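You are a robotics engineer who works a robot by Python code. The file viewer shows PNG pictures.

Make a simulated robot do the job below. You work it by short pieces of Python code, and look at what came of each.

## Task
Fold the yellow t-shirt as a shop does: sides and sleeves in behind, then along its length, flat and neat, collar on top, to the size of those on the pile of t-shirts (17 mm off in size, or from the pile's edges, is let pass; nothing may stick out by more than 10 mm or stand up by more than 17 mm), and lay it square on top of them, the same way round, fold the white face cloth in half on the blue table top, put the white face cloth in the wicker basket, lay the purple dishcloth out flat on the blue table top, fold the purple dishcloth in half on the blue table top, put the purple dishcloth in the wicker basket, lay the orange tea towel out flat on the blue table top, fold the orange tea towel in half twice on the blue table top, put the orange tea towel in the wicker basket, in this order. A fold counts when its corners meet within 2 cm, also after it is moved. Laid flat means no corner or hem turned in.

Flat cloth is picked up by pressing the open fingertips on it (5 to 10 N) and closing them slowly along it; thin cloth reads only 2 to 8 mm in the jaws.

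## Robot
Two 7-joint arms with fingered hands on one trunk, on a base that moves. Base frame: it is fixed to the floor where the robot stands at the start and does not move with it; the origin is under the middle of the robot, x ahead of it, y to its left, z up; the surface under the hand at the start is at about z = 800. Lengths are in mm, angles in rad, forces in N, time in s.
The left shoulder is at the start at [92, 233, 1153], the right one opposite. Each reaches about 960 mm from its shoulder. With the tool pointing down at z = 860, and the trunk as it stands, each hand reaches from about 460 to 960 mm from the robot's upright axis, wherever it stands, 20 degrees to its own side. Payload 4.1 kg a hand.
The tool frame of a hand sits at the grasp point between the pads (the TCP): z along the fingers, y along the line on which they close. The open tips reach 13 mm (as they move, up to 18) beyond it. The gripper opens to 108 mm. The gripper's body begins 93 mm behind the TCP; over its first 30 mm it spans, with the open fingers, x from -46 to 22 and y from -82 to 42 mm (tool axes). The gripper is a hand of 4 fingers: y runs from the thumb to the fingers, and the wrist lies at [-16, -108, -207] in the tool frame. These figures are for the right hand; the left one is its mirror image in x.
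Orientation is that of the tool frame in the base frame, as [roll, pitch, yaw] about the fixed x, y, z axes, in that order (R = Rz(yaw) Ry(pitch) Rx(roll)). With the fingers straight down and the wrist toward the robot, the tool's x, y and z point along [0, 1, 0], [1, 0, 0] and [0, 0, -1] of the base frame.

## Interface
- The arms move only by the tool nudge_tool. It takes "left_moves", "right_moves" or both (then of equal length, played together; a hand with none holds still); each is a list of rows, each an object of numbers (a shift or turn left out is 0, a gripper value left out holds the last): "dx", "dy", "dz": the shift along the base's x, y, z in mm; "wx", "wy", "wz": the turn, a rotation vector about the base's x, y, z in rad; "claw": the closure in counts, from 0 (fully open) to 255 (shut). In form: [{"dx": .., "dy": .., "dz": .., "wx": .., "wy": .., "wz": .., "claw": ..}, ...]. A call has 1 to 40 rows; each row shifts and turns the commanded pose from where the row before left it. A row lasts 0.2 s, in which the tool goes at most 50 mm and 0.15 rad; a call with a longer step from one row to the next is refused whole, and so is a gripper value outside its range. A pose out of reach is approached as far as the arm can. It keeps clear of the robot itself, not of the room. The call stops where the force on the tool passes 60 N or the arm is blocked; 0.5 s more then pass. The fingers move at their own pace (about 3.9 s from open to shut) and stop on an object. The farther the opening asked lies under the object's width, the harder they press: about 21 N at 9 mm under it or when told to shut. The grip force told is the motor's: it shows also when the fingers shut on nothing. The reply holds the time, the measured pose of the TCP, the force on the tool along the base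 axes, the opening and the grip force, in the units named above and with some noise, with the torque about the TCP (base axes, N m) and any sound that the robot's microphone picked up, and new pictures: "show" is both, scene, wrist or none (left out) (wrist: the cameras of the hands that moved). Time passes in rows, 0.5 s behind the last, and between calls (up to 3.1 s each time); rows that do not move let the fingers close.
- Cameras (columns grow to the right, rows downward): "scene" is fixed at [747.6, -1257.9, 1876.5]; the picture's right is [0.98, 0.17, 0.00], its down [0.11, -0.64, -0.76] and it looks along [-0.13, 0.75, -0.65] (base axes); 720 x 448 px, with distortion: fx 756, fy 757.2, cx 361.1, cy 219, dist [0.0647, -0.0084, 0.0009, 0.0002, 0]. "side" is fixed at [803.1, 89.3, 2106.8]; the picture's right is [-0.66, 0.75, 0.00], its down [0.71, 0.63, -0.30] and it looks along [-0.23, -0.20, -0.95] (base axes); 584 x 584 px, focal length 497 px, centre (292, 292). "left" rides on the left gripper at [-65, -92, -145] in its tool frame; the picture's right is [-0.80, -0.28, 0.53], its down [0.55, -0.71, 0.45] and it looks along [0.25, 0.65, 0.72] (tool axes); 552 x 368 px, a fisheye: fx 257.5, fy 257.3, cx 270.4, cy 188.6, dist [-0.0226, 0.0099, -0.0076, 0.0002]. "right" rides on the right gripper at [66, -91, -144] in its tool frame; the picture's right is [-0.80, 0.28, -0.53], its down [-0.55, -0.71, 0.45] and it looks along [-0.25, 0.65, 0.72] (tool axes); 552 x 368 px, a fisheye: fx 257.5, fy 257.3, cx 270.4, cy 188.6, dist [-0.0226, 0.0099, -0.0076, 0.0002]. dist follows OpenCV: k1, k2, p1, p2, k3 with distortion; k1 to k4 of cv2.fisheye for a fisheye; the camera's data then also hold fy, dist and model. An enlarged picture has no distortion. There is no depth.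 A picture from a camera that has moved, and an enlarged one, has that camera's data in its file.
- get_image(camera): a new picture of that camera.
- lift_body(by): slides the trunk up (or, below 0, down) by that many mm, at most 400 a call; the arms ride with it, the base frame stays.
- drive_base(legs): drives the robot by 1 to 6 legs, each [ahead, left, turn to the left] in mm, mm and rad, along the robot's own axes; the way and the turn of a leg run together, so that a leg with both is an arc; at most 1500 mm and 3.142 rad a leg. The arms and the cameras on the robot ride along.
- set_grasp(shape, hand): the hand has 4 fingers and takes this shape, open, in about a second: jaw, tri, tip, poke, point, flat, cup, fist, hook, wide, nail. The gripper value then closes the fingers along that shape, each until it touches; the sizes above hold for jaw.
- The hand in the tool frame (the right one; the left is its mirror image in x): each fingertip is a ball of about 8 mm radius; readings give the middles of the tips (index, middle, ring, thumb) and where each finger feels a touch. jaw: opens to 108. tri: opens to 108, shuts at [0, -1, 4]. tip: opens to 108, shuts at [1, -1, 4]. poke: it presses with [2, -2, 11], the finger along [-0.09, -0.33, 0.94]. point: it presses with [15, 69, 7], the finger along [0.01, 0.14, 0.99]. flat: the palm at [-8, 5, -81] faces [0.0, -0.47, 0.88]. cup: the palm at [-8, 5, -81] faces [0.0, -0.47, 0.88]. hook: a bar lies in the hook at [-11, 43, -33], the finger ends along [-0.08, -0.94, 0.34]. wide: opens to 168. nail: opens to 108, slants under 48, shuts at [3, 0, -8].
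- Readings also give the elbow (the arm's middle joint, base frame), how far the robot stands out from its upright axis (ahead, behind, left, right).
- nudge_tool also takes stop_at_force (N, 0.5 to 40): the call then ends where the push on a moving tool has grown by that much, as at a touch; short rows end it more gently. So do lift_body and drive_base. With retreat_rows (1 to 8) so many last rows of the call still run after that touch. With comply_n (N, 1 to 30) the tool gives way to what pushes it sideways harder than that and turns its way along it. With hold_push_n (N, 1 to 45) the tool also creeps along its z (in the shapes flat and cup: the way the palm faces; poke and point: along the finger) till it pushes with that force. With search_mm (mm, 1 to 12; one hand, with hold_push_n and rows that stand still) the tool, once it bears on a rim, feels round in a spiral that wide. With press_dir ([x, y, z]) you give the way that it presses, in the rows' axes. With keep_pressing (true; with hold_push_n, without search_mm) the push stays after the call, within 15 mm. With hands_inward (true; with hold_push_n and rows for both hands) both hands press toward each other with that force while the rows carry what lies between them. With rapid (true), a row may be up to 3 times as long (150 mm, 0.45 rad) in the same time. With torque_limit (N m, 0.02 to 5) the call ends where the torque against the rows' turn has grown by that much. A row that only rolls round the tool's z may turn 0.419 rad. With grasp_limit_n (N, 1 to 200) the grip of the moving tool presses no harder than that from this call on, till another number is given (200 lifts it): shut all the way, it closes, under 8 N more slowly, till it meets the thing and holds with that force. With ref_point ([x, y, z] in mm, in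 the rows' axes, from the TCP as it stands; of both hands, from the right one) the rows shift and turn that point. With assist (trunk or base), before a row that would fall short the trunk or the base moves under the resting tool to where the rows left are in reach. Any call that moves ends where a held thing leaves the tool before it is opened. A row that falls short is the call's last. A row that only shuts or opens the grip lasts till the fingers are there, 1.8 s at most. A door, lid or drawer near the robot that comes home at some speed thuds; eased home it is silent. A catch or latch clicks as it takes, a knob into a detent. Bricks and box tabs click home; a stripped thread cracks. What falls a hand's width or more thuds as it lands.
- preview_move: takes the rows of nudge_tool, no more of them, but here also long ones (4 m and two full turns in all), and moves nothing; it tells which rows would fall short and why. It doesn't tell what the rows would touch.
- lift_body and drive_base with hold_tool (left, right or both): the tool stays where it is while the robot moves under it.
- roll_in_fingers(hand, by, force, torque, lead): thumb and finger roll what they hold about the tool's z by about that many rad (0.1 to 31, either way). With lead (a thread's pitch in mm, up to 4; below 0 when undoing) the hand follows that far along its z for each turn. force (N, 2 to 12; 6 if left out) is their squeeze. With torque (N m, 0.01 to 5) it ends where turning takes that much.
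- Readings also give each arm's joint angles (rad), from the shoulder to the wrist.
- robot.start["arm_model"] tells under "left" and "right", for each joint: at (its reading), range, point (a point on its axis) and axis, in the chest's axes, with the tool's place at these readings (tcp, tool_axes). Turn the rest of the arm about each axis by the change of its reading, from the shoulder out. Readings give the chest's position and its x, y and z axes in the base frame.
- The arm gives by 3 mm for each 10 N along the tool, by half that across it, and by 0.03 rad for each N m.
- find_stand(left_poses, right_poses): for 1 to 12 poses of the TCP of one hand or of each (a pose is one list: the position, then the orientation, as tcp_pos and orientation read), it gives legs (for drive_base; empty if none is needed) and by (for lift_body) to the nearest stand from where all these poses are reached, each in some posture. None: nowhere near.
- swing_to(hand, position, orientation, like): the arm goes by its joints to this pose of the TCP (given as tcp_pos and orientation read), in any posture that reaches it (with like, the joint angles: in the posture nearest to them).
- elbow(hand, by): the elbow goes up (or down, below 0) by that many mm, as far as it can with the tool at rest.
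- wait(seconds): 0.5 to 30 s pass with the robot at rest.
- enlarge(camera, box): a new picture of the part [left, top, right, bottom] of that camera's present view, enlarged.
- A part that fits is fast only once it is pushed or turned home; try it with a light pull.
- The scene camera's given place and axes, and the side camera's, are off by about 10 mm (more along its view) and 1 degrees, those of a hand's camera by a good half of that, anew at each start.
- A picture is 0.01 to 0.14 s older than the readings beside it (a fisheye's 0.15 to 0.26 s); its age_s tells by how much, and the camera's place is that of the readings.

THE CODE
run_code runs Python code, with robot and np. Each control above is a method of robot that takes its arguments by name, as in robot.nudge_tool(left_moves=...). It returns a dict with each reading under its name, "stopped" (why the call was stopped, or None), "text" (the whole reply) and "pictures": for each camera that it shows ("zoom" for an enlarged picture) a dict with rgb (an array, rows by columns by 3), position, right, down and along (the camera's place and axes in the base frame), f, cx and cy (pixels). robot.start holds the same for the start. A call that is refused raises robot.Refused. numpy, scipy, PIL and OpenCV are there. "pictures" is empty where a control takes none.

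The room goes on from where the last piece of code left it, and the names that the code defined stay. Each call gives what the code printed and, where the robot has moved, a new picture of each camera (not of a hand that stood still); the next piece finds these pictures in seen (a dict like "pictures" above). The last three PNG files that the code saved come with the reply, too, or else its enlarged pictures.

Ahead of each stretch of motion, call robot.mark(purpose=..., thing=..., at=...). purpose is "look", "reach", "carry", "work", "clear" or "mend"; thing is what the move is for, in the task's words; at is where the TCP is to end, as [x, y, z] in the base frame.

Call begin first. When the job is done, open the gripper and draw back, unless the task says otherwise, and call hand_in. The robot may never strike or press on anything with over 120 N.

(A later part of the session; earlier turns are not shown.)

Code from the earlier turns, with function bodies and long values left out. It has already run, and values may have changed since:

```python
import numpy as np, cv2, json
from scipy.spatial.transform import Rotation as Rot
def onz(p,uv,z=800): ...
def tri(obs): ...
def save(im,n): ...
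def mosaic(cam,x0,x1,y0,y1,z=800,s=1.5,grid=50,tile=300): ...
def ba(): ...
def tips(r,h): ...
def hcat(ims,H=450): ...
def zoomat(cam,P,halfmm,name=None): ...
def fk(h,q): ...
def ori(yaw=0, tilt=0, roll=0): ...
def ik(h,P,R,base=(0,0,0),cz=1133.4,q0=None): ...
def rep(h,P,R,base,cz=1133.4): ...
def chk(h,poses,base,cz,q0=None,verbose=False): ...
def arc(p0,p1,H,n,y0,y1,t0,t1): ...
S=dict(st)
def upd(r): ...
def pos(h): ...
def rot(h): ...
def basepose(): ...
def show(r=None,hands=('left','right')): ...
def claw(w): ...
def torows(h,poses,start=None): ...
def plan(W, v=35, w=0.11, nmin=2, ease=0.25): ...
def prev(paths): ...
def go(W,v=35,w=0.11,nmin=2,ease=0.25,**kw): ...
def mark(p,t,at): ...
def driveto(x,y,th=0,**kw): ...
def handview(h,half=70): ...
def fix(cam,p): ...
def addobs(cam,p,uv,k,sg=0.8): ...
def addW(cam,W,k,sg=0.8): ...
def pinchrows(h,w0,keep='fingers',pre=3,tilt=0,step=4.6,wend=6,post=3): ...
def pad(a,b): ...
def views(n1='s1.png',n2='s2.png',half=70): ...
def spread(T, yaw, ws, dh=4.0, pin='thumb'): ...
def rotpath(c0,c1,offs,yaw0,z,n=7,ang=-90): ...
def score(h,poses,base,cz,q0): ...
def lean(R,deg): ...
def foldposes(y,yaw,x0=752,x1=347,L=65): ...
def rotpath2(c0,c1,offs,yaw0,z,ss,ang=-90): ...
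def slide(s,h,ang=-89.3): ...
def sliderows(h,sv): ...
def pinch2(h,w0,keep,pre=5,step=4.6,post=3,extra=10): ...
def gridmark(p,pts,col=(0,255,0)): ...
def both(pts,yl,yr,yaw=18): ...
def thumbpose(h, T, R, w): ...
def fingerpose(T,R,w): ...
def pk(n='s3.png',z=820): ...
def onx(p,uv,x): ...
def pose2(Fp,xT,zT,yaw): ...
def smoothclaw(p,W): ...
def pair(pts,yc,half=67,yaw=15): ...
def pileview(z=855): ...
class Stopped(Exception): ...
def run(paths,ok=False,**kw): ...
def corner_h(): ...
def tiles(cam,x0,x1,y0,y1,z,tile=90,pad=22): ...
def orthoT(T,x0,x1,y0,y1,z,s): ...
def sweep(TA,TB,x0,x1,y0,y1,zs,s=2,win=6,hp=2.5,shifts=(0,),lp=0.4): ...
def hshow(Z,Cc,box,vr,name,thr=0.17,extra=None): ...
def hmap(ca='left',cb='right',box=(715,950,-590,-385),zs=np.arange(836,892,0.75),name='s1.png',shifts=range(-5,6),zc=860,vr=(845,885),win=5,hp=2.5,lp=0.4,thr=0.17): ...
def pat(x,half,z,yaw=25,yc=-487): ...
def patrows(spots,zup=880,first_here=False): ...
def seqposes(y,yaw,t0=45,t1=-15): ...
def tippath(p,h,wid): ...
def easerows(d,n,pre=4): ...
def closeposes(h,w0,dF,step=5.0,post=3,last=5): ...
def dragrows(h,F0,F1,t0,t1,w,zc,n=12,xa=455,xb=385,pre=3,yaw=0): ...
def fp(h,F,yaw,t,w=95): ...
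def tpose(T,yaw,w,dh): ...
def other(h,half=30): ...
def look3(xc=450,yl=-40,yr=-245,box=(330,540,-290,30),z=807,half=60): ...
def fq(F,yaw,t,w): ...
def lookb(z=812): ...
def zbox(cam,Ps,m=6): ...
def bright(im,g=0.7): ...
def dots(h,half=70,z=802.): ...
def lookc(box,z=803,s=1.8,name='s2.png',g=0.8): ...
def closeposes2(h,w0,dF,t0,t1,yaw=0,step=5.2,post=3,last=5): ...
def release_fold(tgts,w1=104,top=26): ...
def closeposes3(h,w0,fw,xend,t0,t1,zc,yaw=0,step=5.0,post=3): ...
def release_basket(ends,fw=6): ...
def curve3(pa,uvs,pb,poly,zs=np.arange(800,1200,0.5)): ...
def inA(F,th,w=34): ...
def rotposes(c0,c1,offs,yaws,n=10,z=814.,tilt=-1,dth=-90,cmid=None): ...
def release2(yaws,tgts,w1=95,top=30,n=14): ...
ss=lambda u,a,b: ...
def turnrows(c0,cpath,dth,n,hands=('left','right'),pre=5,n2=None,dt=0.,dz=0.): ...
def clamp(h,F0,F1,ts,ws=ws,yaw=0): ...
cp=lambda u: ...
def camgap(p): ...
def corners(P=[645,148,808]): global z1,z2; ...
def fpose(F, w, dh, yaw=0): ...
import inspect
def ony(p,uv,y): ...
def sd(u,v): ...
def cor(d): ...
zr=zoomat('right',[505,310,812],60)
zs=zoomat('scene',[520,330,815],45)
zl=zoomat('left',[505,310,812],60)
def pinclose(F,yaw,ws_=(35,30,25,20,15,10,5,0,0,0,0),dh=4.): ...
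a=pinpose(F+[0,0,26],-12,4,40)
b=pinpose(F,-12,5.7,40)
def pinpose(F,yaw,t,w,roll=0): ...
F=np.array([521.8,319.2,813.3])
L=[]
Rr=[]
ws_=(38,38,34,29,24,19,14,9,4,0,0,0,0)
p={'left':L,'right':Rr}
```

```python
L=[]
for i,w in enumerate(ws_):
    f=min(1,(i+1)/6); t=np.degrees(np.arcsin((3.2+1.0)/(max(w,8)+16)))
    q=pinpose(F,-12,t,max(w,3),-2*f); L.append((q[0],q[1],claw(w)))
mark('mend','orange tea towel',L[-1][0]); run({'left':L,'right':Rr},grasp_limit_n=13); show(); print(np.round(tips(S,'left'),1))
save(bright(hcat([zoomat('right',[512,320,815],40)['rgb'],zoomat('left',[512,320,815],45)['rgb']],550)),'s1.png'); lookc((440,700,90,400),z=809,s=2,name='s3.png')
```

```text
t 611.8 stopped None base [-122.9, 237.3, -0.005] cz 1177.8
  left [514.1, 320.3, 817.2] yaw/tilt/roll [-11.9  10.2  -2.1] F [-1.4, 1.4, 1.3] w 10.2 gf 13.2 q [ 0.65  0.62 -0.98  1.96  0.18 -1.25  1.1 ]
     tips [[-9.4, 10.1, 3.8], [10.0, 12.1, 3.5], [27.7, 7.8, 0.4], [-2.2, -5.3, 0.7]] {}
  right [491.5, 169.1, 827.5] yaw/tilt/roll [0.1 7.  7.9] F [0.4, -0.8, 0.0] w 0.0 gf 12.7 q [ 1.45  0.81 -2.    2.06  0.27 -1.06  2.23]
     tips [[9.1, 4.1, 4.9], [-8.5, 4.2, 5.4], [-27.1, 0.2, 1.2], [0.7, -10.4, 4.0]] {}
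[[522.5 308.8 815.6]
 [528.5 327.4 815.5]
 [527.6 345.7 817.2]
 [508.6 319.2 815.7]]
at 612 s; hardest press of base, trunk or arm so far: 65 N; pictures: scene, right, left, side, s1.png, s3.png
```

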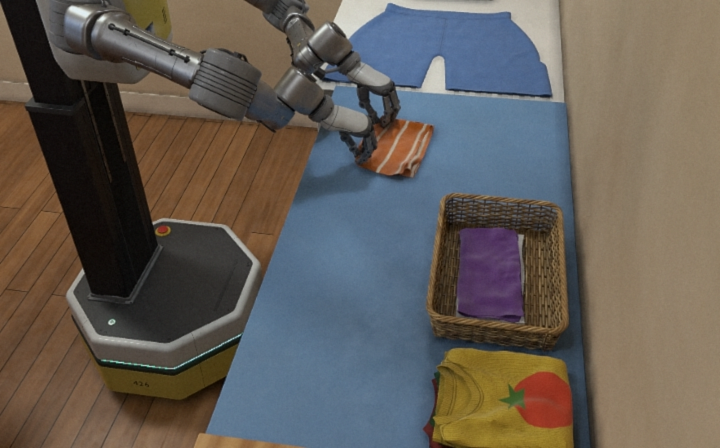

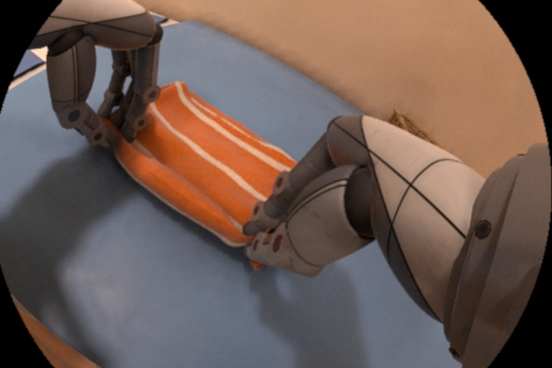

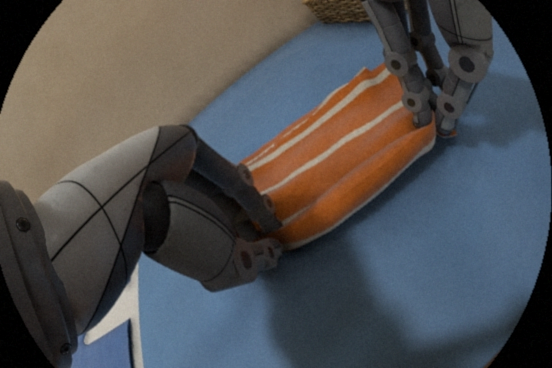

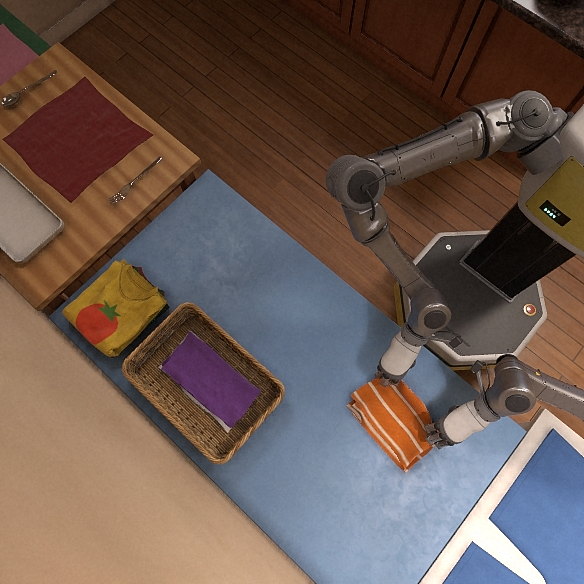

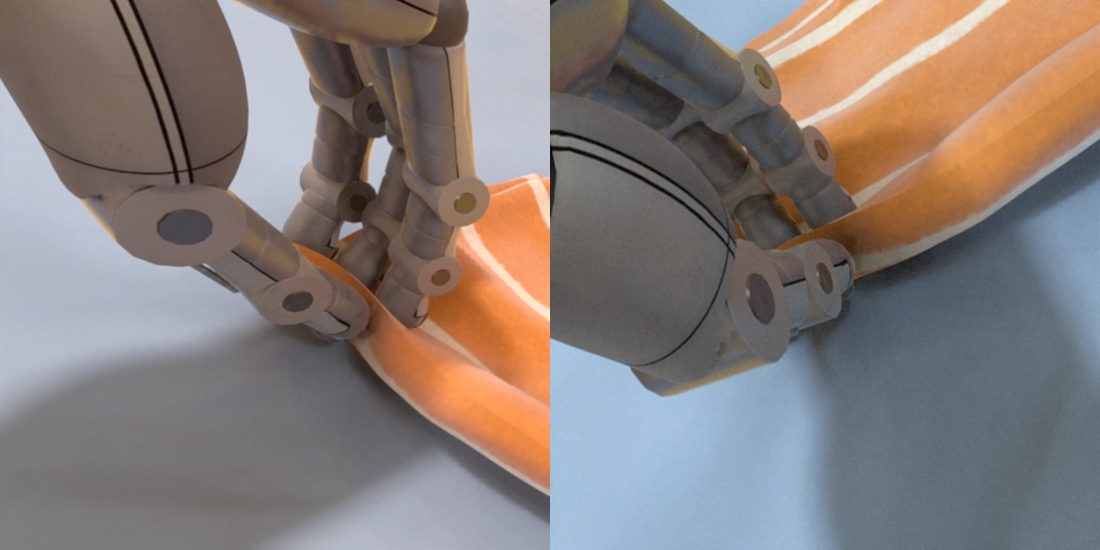

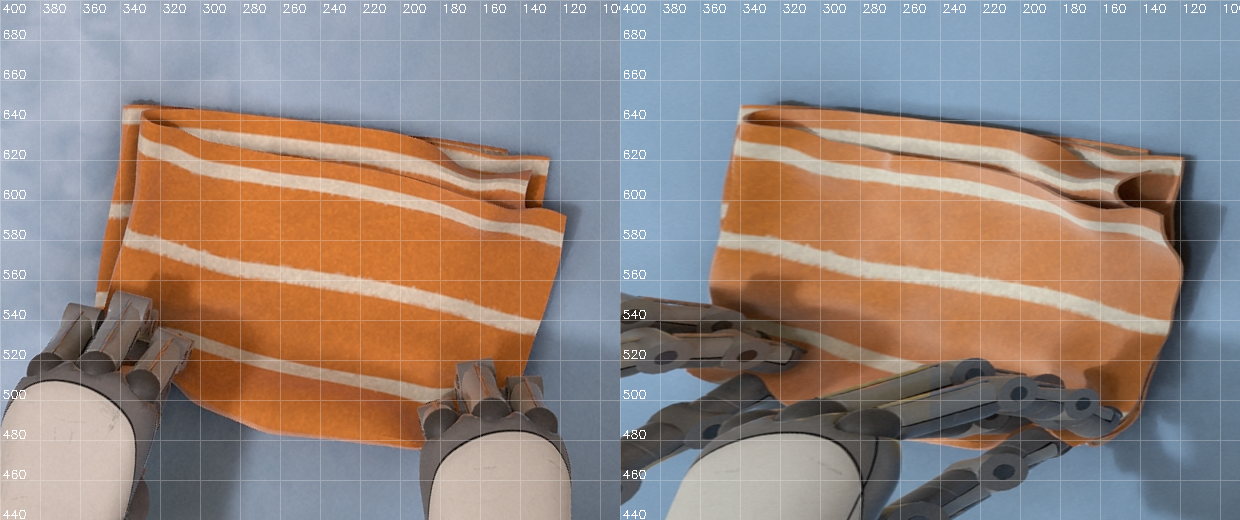

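```python
P0=pos('right'); out=[]
for w,dx,dz,f in [(6,1,-2,1),(12,1,-3,.9),(18,0.5,-2,.8),(24,0,2,.7),(24,0,12,.6)]:
    out.append((P0+[dx,0,dz],ori(0,7,8*f),claw(w)))
yaw=-25; Rq=ori(yaw,-20); w0=24
# index centre start (607,121,814)
def idxpose(I,R,w): return (np.array(I,float)-R@[9,w/2+7.5,4.3],R,claw(w))
A=idxpose([608,120.5,814],Rq,w0); print(A[0], 'thumb',A[0]+Rq@[-1,-w0/2-7.5,3])
wp=[(out[-1][0]+[4,-2,14],ori(-2,4,3)),(np.array([545,145,862.]),ori(-12,-8,0)),(A[0]+[-2,1,26],ori(-23,-18)),(A[0],Rq)]
# smooth pass from the end of the release
import copy
Sx=S; S=dict(S); S['right_tcp_pos']=list(out[-1][0]); S['right_orientation']=list(Rot.from_matrix(out[-1][1]).as_euler('xyz'))
q=plan({'right':wp},v=20,w=0.11,ease=0.25); S=Sx
p={'right':out+[(P,R,claw(w0)) for P,R,c in q['right']]}
print(tippath(p,'right',24)); print(camgap({'right':p['right'],'left':[(pos('left'),rot('left'))]*len(p['right'])}))
print(robot.preview_move(right_moves=torows('right',p['right']))['text'])
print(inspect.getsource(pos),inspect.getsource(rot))
```

```text
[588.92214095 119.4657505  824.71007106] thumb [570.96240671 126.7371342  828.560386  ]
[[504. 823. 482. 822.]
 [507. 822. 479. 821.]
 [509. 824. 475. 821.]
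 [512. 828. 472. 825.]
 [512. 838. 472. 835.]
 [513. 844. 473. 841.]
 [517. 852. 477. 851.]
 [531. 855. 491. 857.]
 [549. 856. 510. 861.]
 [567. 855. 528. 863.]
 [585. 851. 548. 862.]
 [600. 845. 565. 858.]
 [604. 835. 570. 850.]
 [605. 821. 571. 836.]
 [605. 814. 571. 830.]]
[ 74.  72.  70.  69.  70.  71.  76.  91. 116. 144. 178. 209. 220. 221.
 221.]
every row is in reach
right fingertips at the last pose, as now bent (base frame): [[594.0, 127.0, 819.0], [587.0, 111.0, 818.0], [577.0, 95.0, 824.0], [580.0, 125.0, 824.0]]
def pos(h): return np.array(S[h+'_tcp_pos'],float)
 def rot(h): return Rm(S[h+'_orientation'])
at 612 s; hardest press of base, trunk or arm so far: 65 N; pictures: scene, side
```

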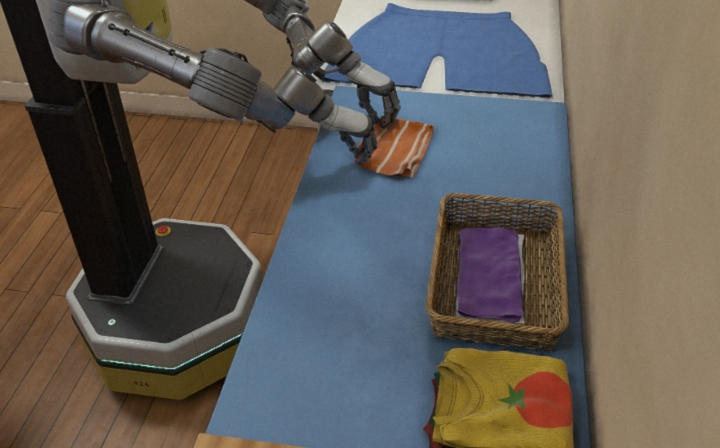

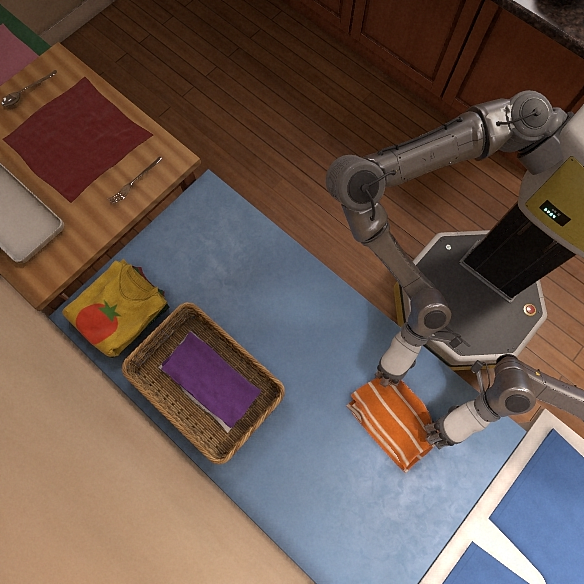

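```python
pp={'right':p['right'][:12]}
mark('mend','orange tea towel',A[0]); run(pp); show(hands=('right',))
z1=zoomat('scene',[605,135,812],35); zr=zoomat('right',[600,130,815],35)
save(bright(np.hstack([z1['rgb'],cv2.resize(zr['rgb'],(450,450))])),'s1.png'); save(bright(zoomat('scene',[520,145,812],40)['rgb']),'s2.png')
```

```text
t 614.7 stopped None base [-122.9, 237.3, -0.005] cz 1177.4
  right [583.4, 122.8, 854.0] yaw/tilt/roll [-21.7 -16.9   0. ] F [1.6, -0.5, -0.7] w 24.1 gf 0.1 q [ 1.65  0.69 -1.94  1.62  1.33 -0.98  1.77]
     tips [[9.3, 19.0, 4.3], [-10.2, 19.7, 3.9], [-26.2, 19.9, -0.6], [-1.3, -19.4, 2.6]] {}
at 615 s; hardest press of base, trunk or arm so far: 65 N; pictures: scene, right, left, side, s1.png, s2.png
```

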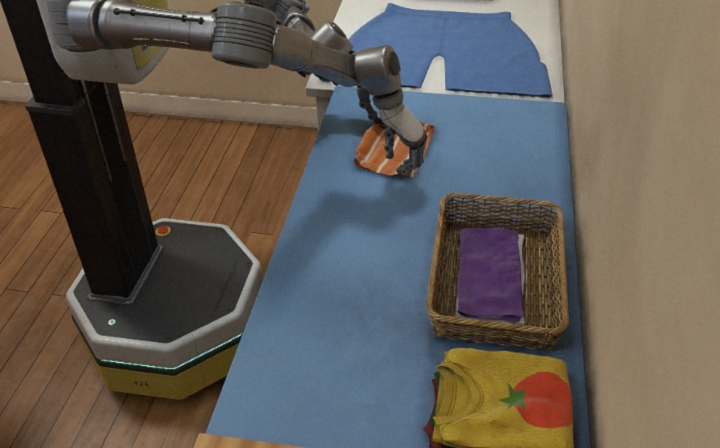

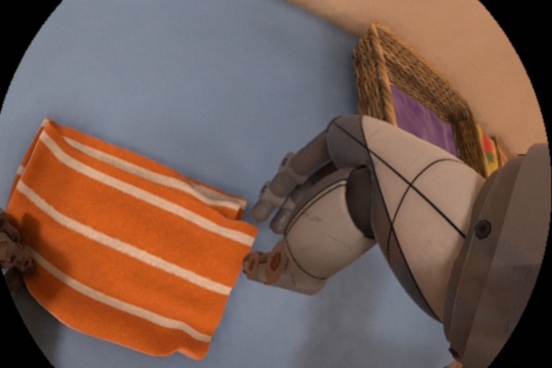

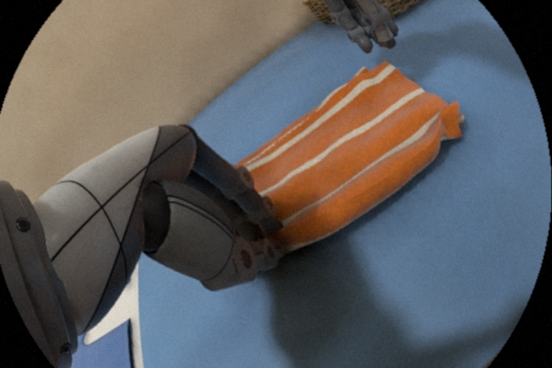

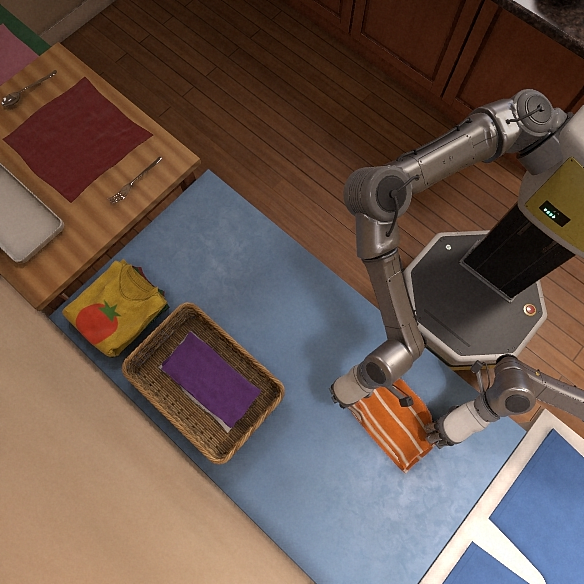

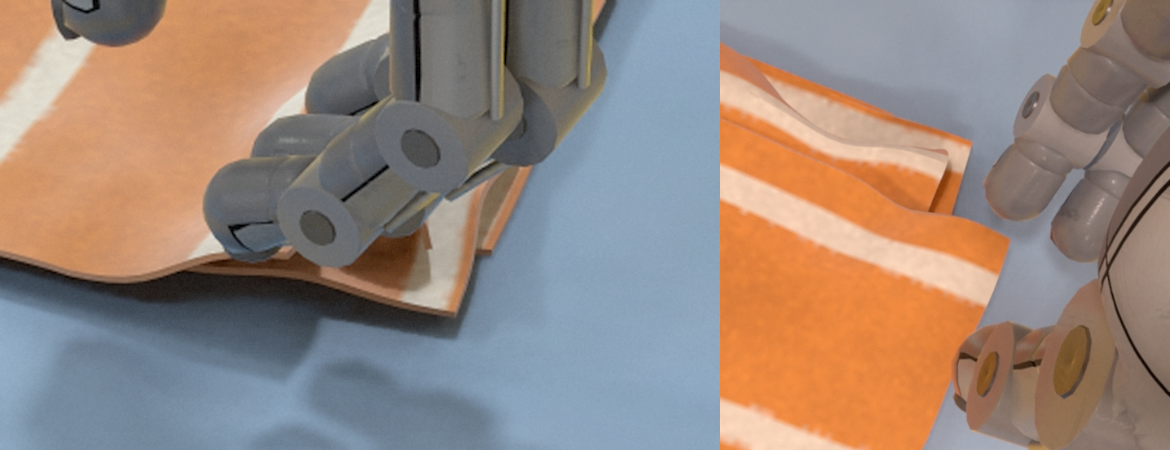

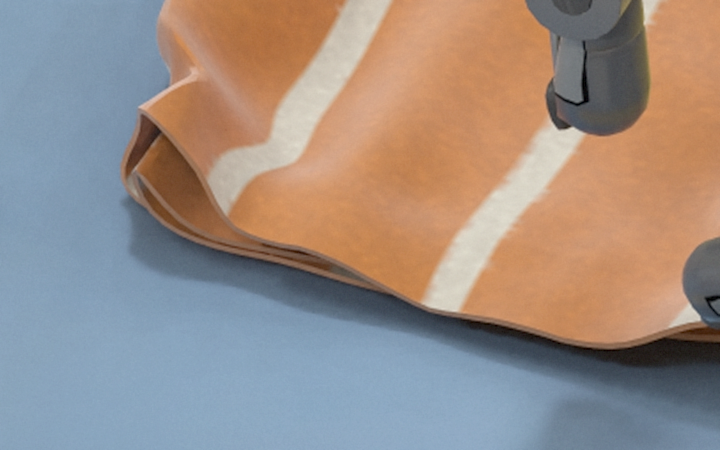

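```python
k=552/450
print('B2',tri([(z1,(290,258)),(zr,(288*k,240*k))]))
print('T2',tri([(z1,(429,248)),(zr,(228*k,152*k))]))
print('T1',tri([(z1,(457,315)),(zr,(251*k,142*k))]))
print([np.round(onz(zr,(u*k,v*k),z),1) for (u,v,z) in [(262,305,813),(230,375,809),(200,450,808),(215,212,819),(175,205,819),(120,170,817)]])
```

```text
B2 (array([595.77740897, 116.45707466, 818.71964741]), [np.float64(0.23506395084092424), np.float64(0.2350639508409325)])
T2 (array([616.20529798, 132.43903952, 811.13139902]), [np.float64(0.37805308841073754), np.float64(0.37805308841061325)])
T1 (array([621.77422959, 124.56479946, 804.39409744]), [np.float64(0.36115793538224794), np.float64(0.3611579353822858)])
[array([580.2, 119.1, 813. ]), array([563.1, 123.5, 809. ]), array([545.7, 128.2, 808. ]), array([599.7, 135.9, 819. ]), array([599.7, 145.8, 819. ]), array([605.8, 159.4, 817. ])]
at 615 s; hardest press of base, trunk or arm so far: 65 N; pictures: none, as the robot has not moved
```

```python
A=idxpose([608,121,812],Rq,24)
p=plan({'right':[(A[0]+[0,0,12],Rq),(A[0],Rq)]},v=10,ease=0.3); out=[(P,R,claw(24)) for P,R,c in p['right']]
for w,I in [(21,[605,122,811.6]),(17,[601,123.5,811.8]),(13,[597,125.5,812.3]),(8,[594,127,813]),(3,[592,128,814]),(0,[591,128.3,814.5]),(0,[591,128.3,815]),(0,[591,128.3,815])]:
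    P,R,c=idxpose(I,Rq,max(w,2)); out.append((P,R,claw(w)))
mark('mend','orange tea towel',out[-1][0]); run({'right':out},grasp_limit_n=9); show(hands=('right',)); print(np.round(tips(S,'right'),1))
z1=zoomat('scene',[600,135,812],35); zr=zoomat('right',[590,132,815],30); zl=zoomat('left',[590,132,815],40)
save(bright(np.hstack([z1['rgb'],cv2.resize(zr['rgb'],(450,450))])),'s1.png'); save(bright(zl['rgb']),'s2.png')
```

```text
t 618.8 stopped None base [-122.9, 237.3, -0.005] cz 1177.2
  right [581.4, 122.9, 821.5] yaw/tilt/roll [-24.8 -19.8  -0. ] F [1.2, -2.1, 0.5] w 5.4 gf 9.1 q [ 1.6   0.65 -1.95  1.56  1.37 -0.96  1.78]
     tips [[7.4, 8.4, 4.4], [-10.1, 8.8, 3.0], [-27.2, 5.5, 1.4], [2.0, -6.7, 2.2]] {}
[[590.3 126.9 814.5]
 [583.8 110.7 815.7]
 [574.3  96.2 818.3]
 [575.8 127.7 821.7]]
at 619 s; hardest press of base, trunk or arm so far: 65 N; pictures: scene, right, side, s1.png, s2.png
```

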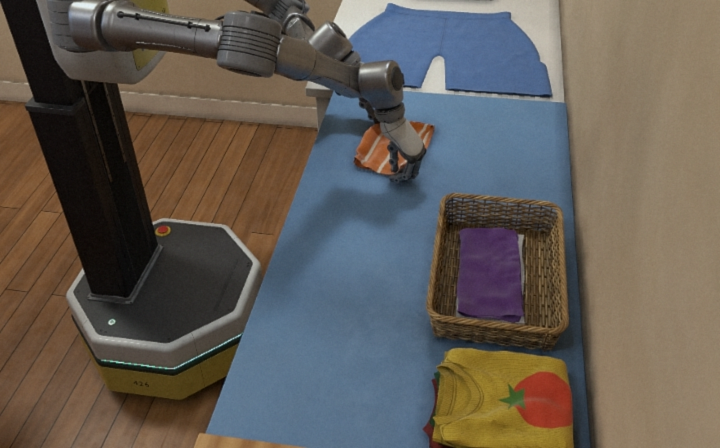

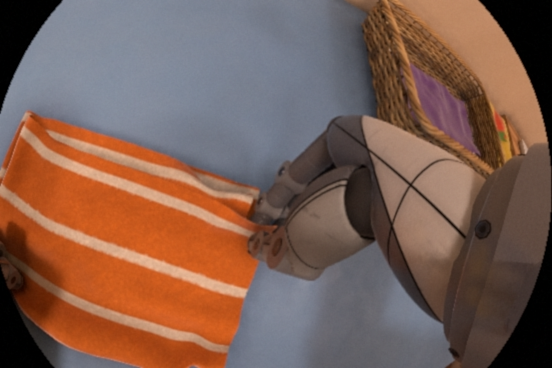

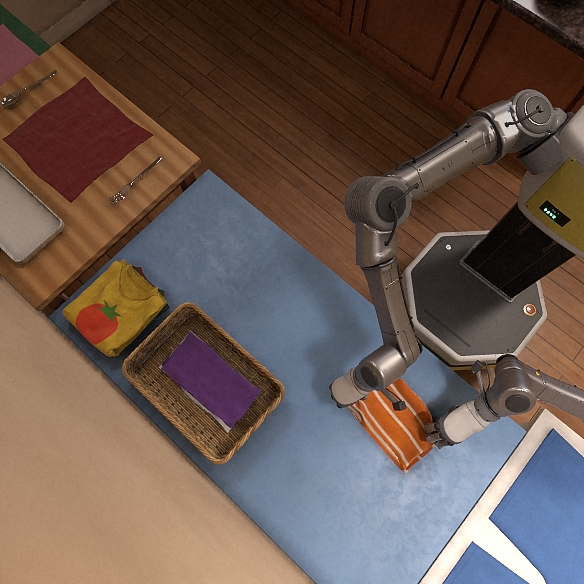

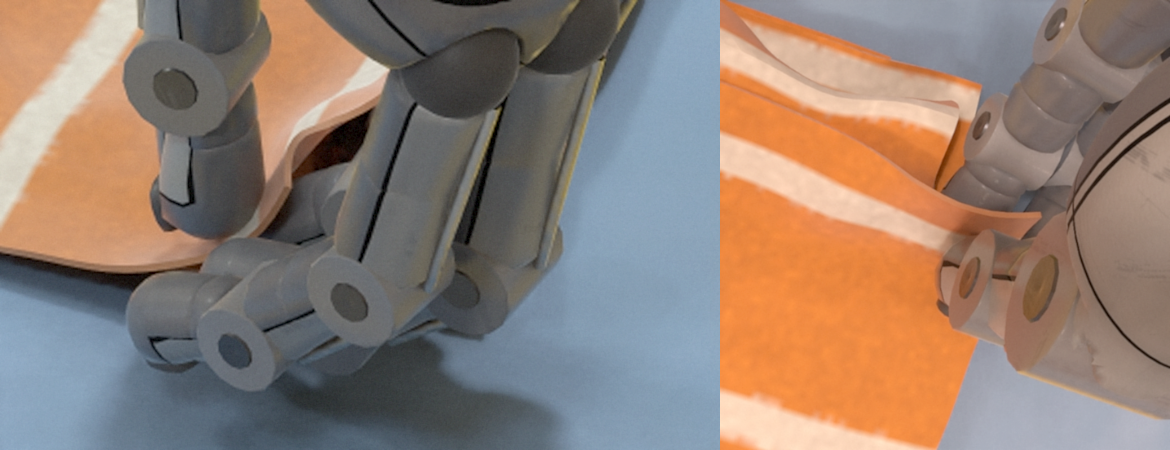

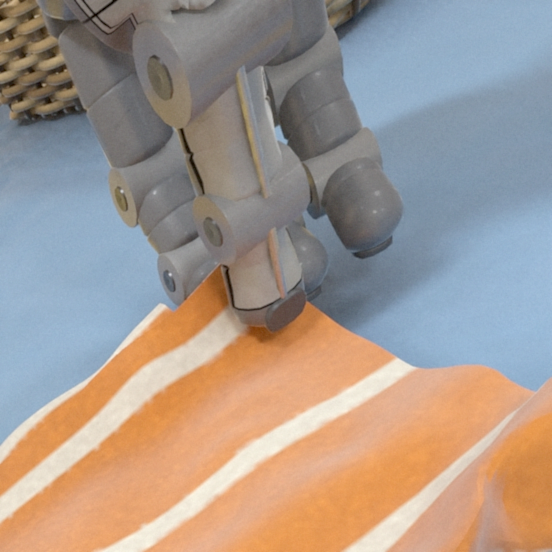

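```python
P=pos('right')
mark('mend','orange tea towel',P+[15,13,15])
go({'right':[(P+[1,0.5,11],Rq),(P+[7,6,15],ori(-22,-20)),(P+[15,13,15],ori(-18,-20))]},v=4.5,ease=0.2); show(hands=('right',)); print(np.round(tips(S,'right'),1))
z1=zoomat('scene',[605,135,812],35); zr=zoomat('right',[600,142,815],36); za=zoomat('scene',[520,145,812],40)
save(bright(np.hstack([z1['rgb'],cv2.resize(zr['rgb'],(450,450))])),'s1.png'); save(bright(za['rgb']),'s2.png')
```

```text
t 621.1 stopped None base [-122.9, 237.3, -0.005] cz 1177.2
  right [595.7, 135.3, 837.5] yaw/tilt/roll [-18.4 -20.1  -0.2] F [-0.6, -2.8, -0.3] w 3.7 gf 8.3 q [ 1.61  0.63 -1.91  1.49  1.43 -0.96  1.6 ]
     tips [[7.7, 9.3, 4.9], [-10.1, 8.8, 3.0], [-26.4, 4.7, 1.0], [1.9, -4.7, 2.0]] {}
[[604.8 140.4 829.7]
 [599.4 123.4 831.7]
 [591.3 109.  835. ]
 [591.5 138.7 837.2]]
at 621 s; hardest press of base, trunk or arm so far: 65 N; pictures: scene, right, side, s1.png, s2.png
```

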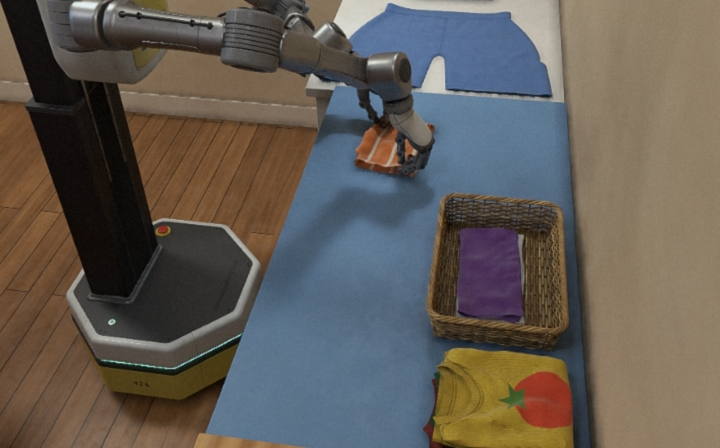

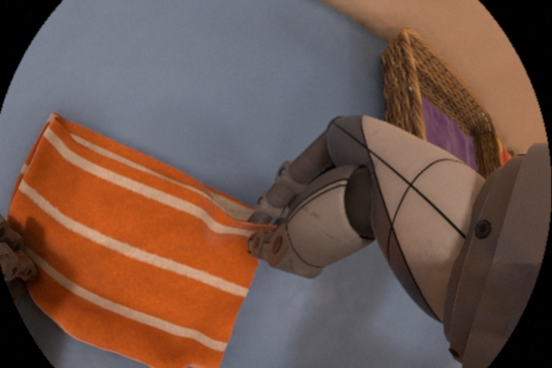

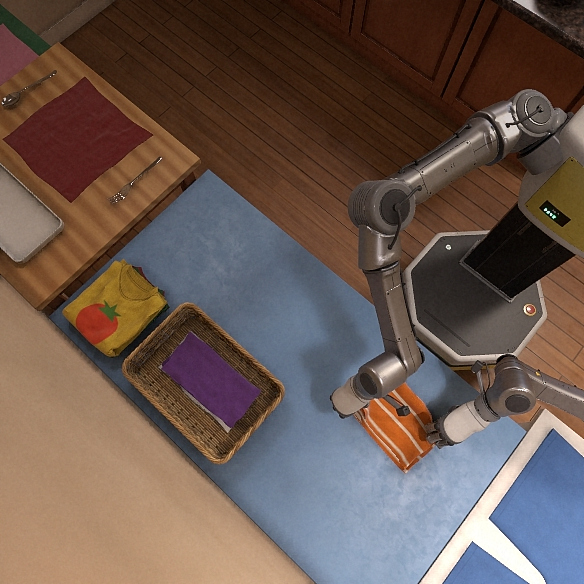

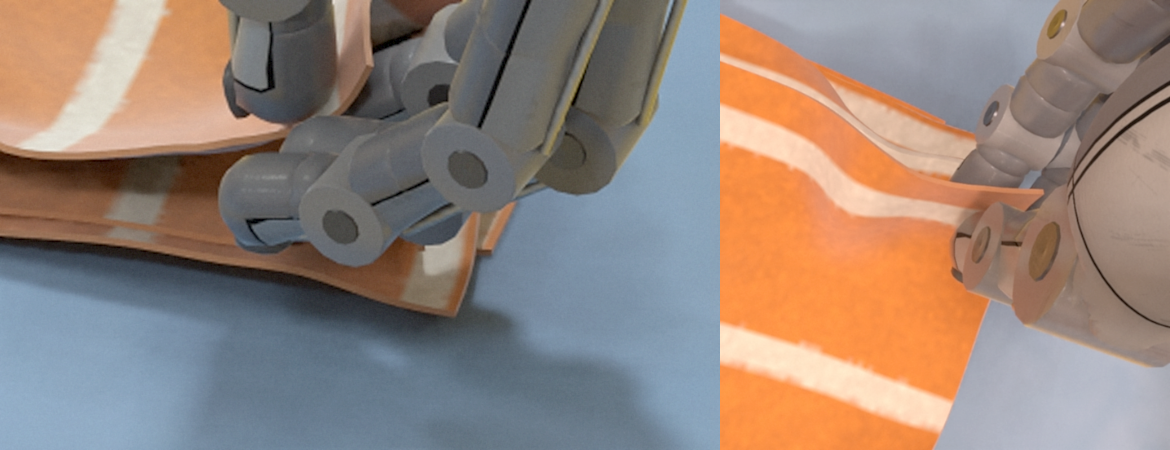

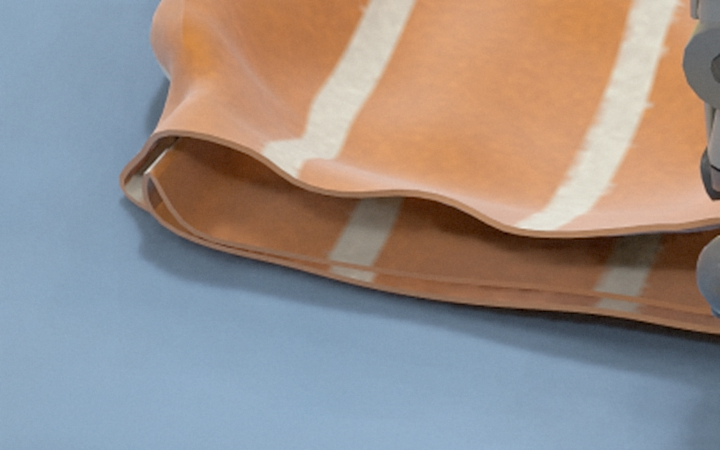

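```python
print('T1 stripes',[np.round(onz(za,uv,803),1) for uv in [(332,276),(374,284),(597,307),(640,313)]])
print('T2 stripes',[np.round(onz(za,uv,805),1) for uv in [(330,262),(374,268),(596,291),(643,298)]])
for y in (135,139,143):
    print('B2',y,[np.round(ony(za,uv,y)[[0,2]],1) for uv in [(262,157),(300,180),(520,230),(565,233)]])
print('T1 hem',[np.round(onz(z1,uv,803),1) for uv in [(401,305),(446,313),(457,316)]])
zr2=zoomat('right',[540,150,820],60); save(bright(zr2['rgb']),'s1.png')
```

```text
T1 stripes [array([515.9, 140.4, 803. ]), array([523.6, 139.2, 803. ]), array([563.8, 138.4, 803. ]), array([571.5, 137.8, 803. ])]
T2 stripes [array([515.3, 141.8, 805. ]), array([523.3, 141.2, 805. ]), array([563.3, 140.4, 805. ]), array([571.8, 139.6, 805. ])]
B2 135 [array([504.4, 831.8]), array([511.2, 827.5]), array([550.4, 821. ]), array([558.4, 821.2])]
B2 139 [array([503.7, 828.8]), array([510.5, 824.6]), array([549.8, 818. ]), array([557.8, 818.2])]
B2 143 [array([503. , 825.9]), array([509.8, 821.6]), array([549.2, 815. ]), array([557.3, 815.2])]
T1 hem [array([612.2, 127.5, 803. ]), array([619.5, 126.5, 803. ]), array([621.3, 126. , 803. ])]
at 621 s; hardest press of base, trunk or arm so far: 65 N; pictures: s1.png
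```

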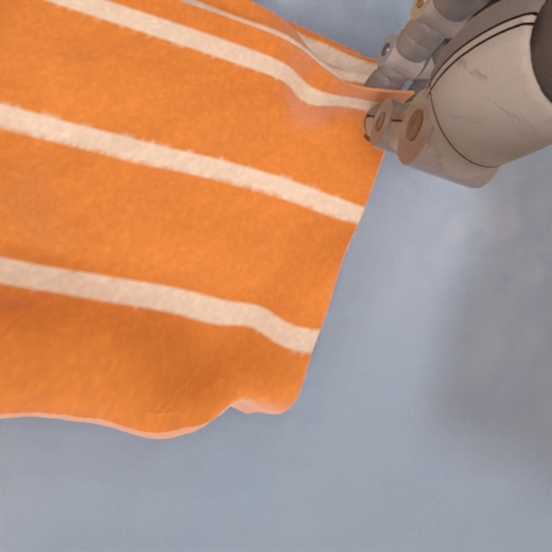

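```python
P=pos('right'); R1=ori(-15,-20)
out=[(P+[1.5,0.7,-0.3],ori(-17.5,-20),255),(P+[4,1.7,-0.8],ori(-16,-20),255),(P+[5.5,2.3,-1],R1,255)]
T=out[-1][0]+R1@[0,-6,2.5]
for w,t,dz in zip([7,12,18,24,30,36,40],[-20,-17,-13,-10,-7,-5,-3],[0,0,1,3,8,16,25]):
    out.append(thumbpose('right',T+[-0.2*dz,0,dz],ori(-15+dz*0.2,t),w))
def planfrom(st,W,**kw):
    global S
    Sx=S; S=dict(S)
    for h,(P,R,*_) in st.items():
        S[h+'_tcp_pos']=list(P); S[h+'_orientation']=list(Rot.from_matrix(R).as_euler('xyz'))
    try: return plan(W,**kw)
    finally: S=Sx
H=pinpose([512,166,848],6,4,44,2)
q=planfrom({'right':out[-1]},{'right':[(np.array([560,152,868.]),ori(-2,0,1)),(H[0],H[1])]},v=22,ease=0.25)
p={'right':out+[(P,R,claw(44)) for P,R,c in q['right']]}
print(tippath(p,'right',3)); print(camgap({'right':p['right'],'left':[(pos('left'),rot('left'))]*len(p['right'])}))
print(camgap({'right':[pinpose([509,166,813.3],6,t,w,2) for t,w in ((4,44),(6,24),(10,3))],'left':[(pos('left'),rot('left'))]*3}))
print(robot.preview_move(right_moves=torows('right',p['right']))['text'])
```

```text
[[603. 831. 589. 838.]
 [606. 830. 592. 838.]
 [607. 830. 593. 837.]
 [616. 827. 595. 837.]
 [620. 827. 595. 837.]
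 [627. 829. 595. 838.]
 [632. 831. 594. 840.]
 [638. 838. 593. 845.]
 [642. 847. 592. 853.]
 [645. 857. 590. 862.]
 [641. 859. 582. 863.]
 [627. 861. 568. 865.]
 [609. 863. 549. 866.]
 [590. 864. 530. 866.]
 [571. 863. 511. 864.]
 [551. 860. 491. 860.]
 [532. 855. 472. 854.]
 [518. 850. 458. 848.]
 [512. 848. 452. 846.]]
[217. 217. 217. 222. 215. 206. 200. 194. 190. 187. 180. 164. 144. 126.
 111.  98.  89.  86.  86.]
[76. 74. 73.]
every row is in reach
right fingertips at the last pose, as now bent (base frame): [[490.0, 172.0, 847.0], [491.0, 154.0, 847.0], [490.0, 137.0, 848.0], [477.0, 165.0, 847.0]]
at 621 s; hardest press of base, trunk or arm so far: 65 N; pictures: scene, side
```

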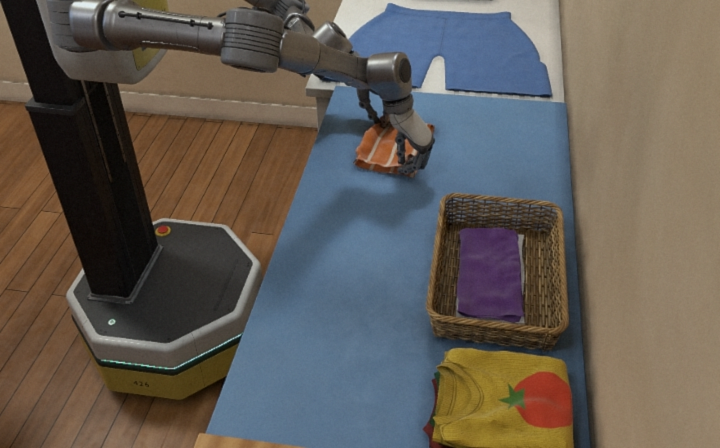

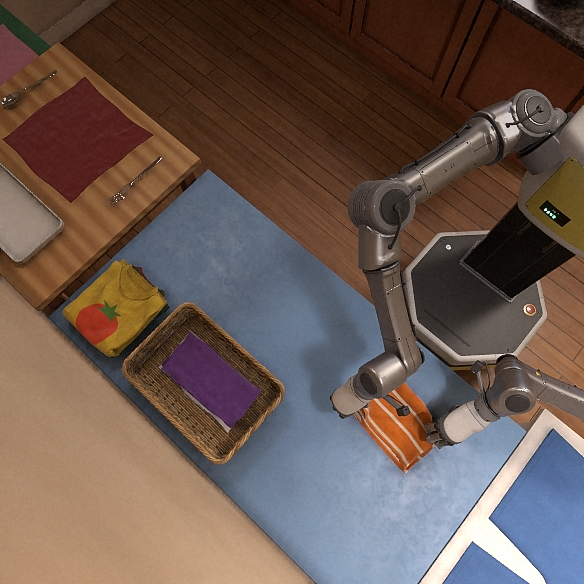

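```python
mark('mend','orange tea towel',p['right'][-1][0]); run(p); show(hands=('right',))
corners([612,140,812]); za=zoomat('scene',[520,145,812],40); save(bright(za['rgb']),'s2.png'); lookc((440,700,90,400),z=809,s=2,name='s3.png')
```

```text
t 625.4 stopped None base [-122.9, 237.3, -0.005] cz 1178.4
  right [481.7, 162.4, 850.1] yaw/tilt/roll [6.2 3.8 2.1] F [0.2, -1.3, -0.3] w 43.5 gf 0.1 q [ 1.55  0.83 -2.03  2.11  0.4  -1.03  2.08]
     tips [[9.9, 29.3, 3.4], [-10.6, 29.6, 4.4], [-27.8, 30.2, 0.4], [-1.6, -30.2, 2.9]] {}
at 625 s; hardest press of base, trunk or arm so far: 65 N; pictures: scene, right, side, s1.png, s2.png, s3.png
```

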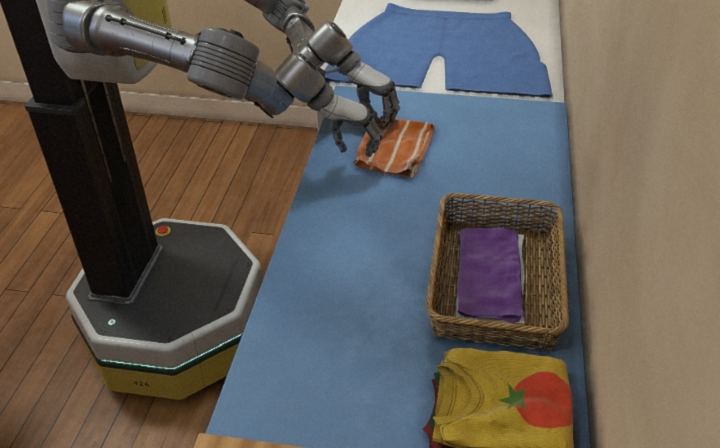

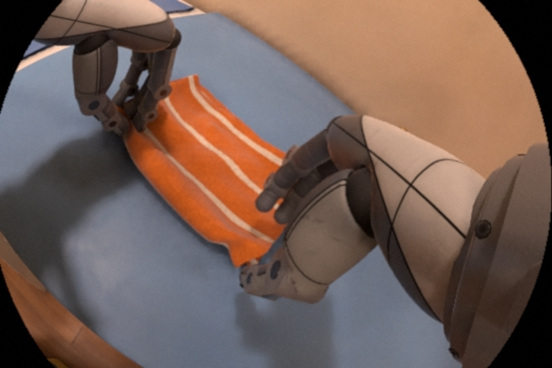

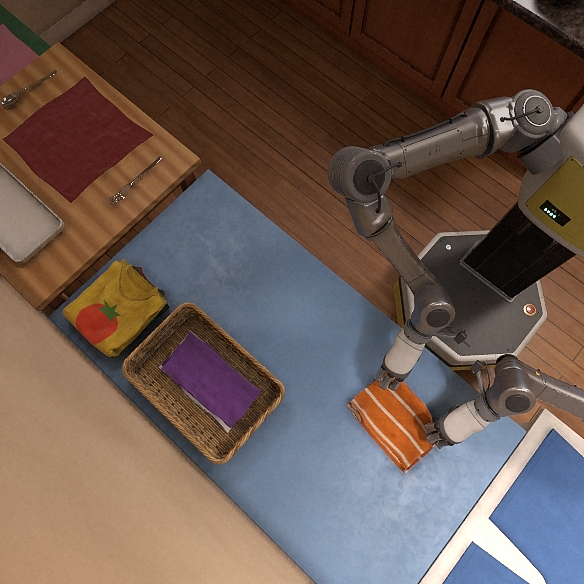

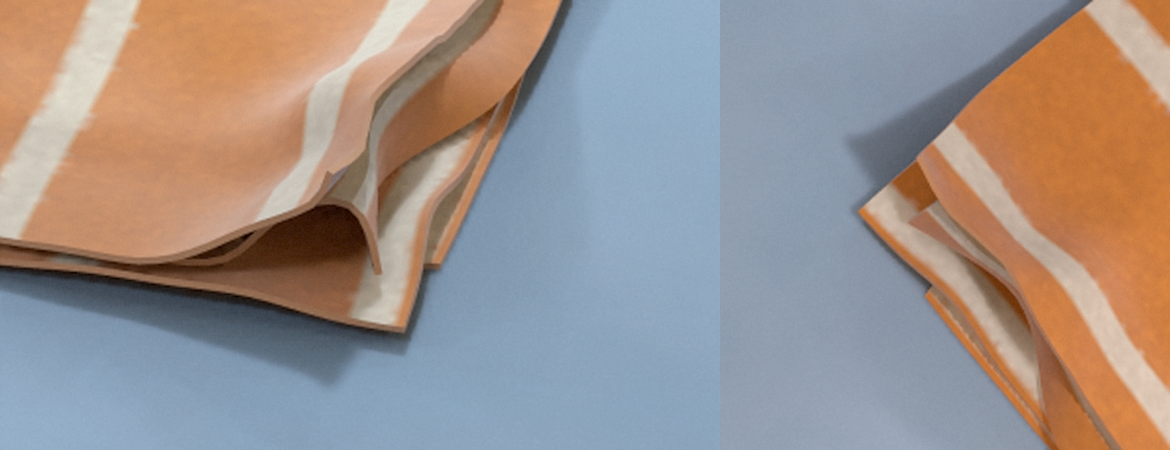

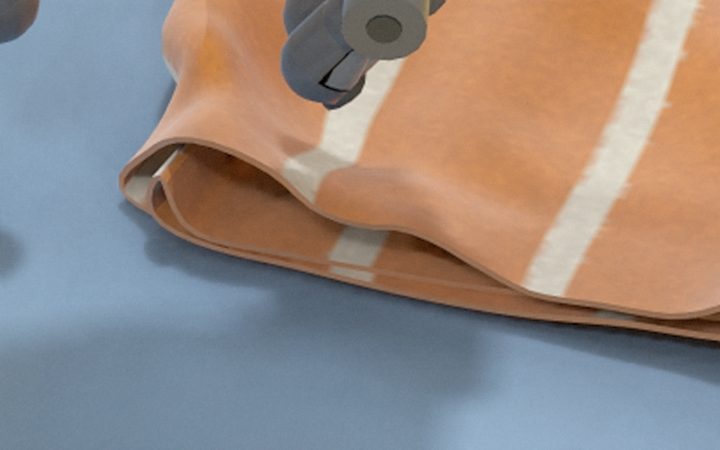

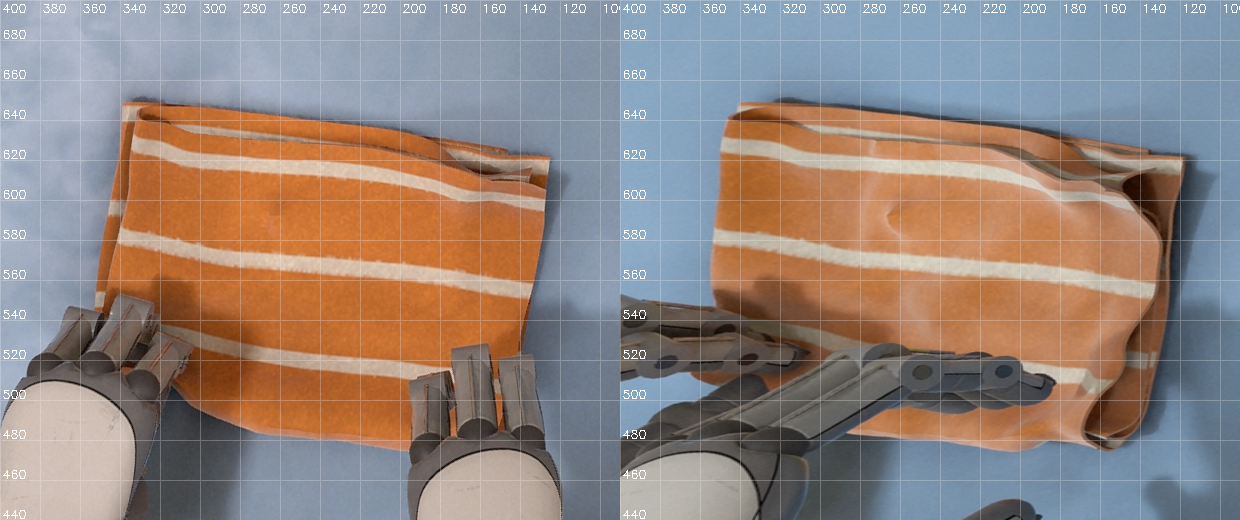

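```python
out=[]
for Fx,Fz,w in [(508,843,40),(504,836,36),(504,828,35),(507,821,36),(510,816,38),(511,813.6,38),(511,813.2,38)]:
    out.append(pinpose([Fx,166,Fz],6,4.3,w,2))
F=np.array([511,166,813.2]); ws_=(34,29,24,19,14,9,4,0,0,0,0)
for i,w in enumerate(ws_):
    t=np.degrees(np.arcsin((3.0+1.0)/(max(w,8)+16))); q=pinpose(F,6,t,max(w,5),2); out.append((q[0],q[1],claw(w)))
p={'right':out}; print(tippath(p,'right',3)); g=camgap({'right':out,'left':[(pos('left'),rot('left'))]*len(out)}); print(g)
t=robot.preview_move(right_moves=torows('right',out))['text']; print(t)
if g.min()>60 and 'every row is in reach' in t:
    mark('mend','orange tea towel',out[-1][0]); run(p,grasp_limit_n=13); show(); print(np.round(tips(S,'right'),1))
    corners([612,140,812]); za=zoomat('scene',[520,145,812],40); save(bright(hcat([za['rgb'],zoomat('left',[503,170,815],35)['rgb']])),'s2.png'); lookc((440,700,90,400),z=809,s=2,name='s3.png')
```

```text
[[508. 843. 452. 841.]
 [504. 836. 452. 834.]
 [504. 828. 453. 826.]
 [507. 821. 455. 819.]
 [510. 816. 456. 814.]
 [511. 814. 457. 812.]
 [511. 813. 457. 811.]
 [511. 813. 461. 811.]
 [511. 814. 466. 812.]
 [511. 814. 471. 812.]
 [511. 814. 476. 812.]
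 [511. 814. 481. 812.]
 [511. 814. 486. 812.]
 [512. 814. 492. 813.]
 [510. 814. 494. 813.]
 [510. 814. 494. 813.]
 [510. 814. 494. 813.]
 [510. 814. 494. 813.]]
[84. 81. 78. 76. 75. 74. 74. 74. 74. 73. 73. 73. 73. 73. 73. 73. 73. 73.]
every row is in reach
right fingertips at the last pose, as now bent (base frame): [[530.0, 178.0, 818.0], [533.0, 159.0, 817.0], [534.0, 142.0, 819.0], [473.0, 161.0, 808.0]]
t 629.9 stopped None base [-122.9, 237.3, -0.005] cz 1176.7
  left [514.1, 320.3, 817.3] yaw/tilt/roll [-11.9  10.2  -2.1] F [0.0, 1.2, 1.4] w 6.5 gf 13.0 q [ 0.65  0.62 -0.98  1.96  0.18 -1.25  1.1 ]
     tips [[-8.3, 8.8, 4.1], [10.0, 11.0, 4.1], [27.3, 5.3, -0.3], [-1.2, -7.5, 1.2]] {}
  right [500.8, 165.2, 817.3] yaw/tilt/roll [6.3 9.7 2. ] F [0.6, -2.6, 1.2] w 3.1 gf 13.5 q [ 1.44  0.78 -2.02  2.02  0.22 -1.07  2.13]
     tips [[8.3, 7.0, 3.9], [-9.3, 9.2, 4.5], [-27.2, 2.1, 0.2], [1.1, -9.8, 3.2]] {}
[[507.3 174.4 814.9]
 [511.6 157.2 814.1]
 [506.  138.4 816.5]
 [491.6 165.4 812.5]]
at 630 s; hardest press of base, trunk or arm so far: 65 N; pictures: scene, right, side, s1.png, s2.png, s3.png
```

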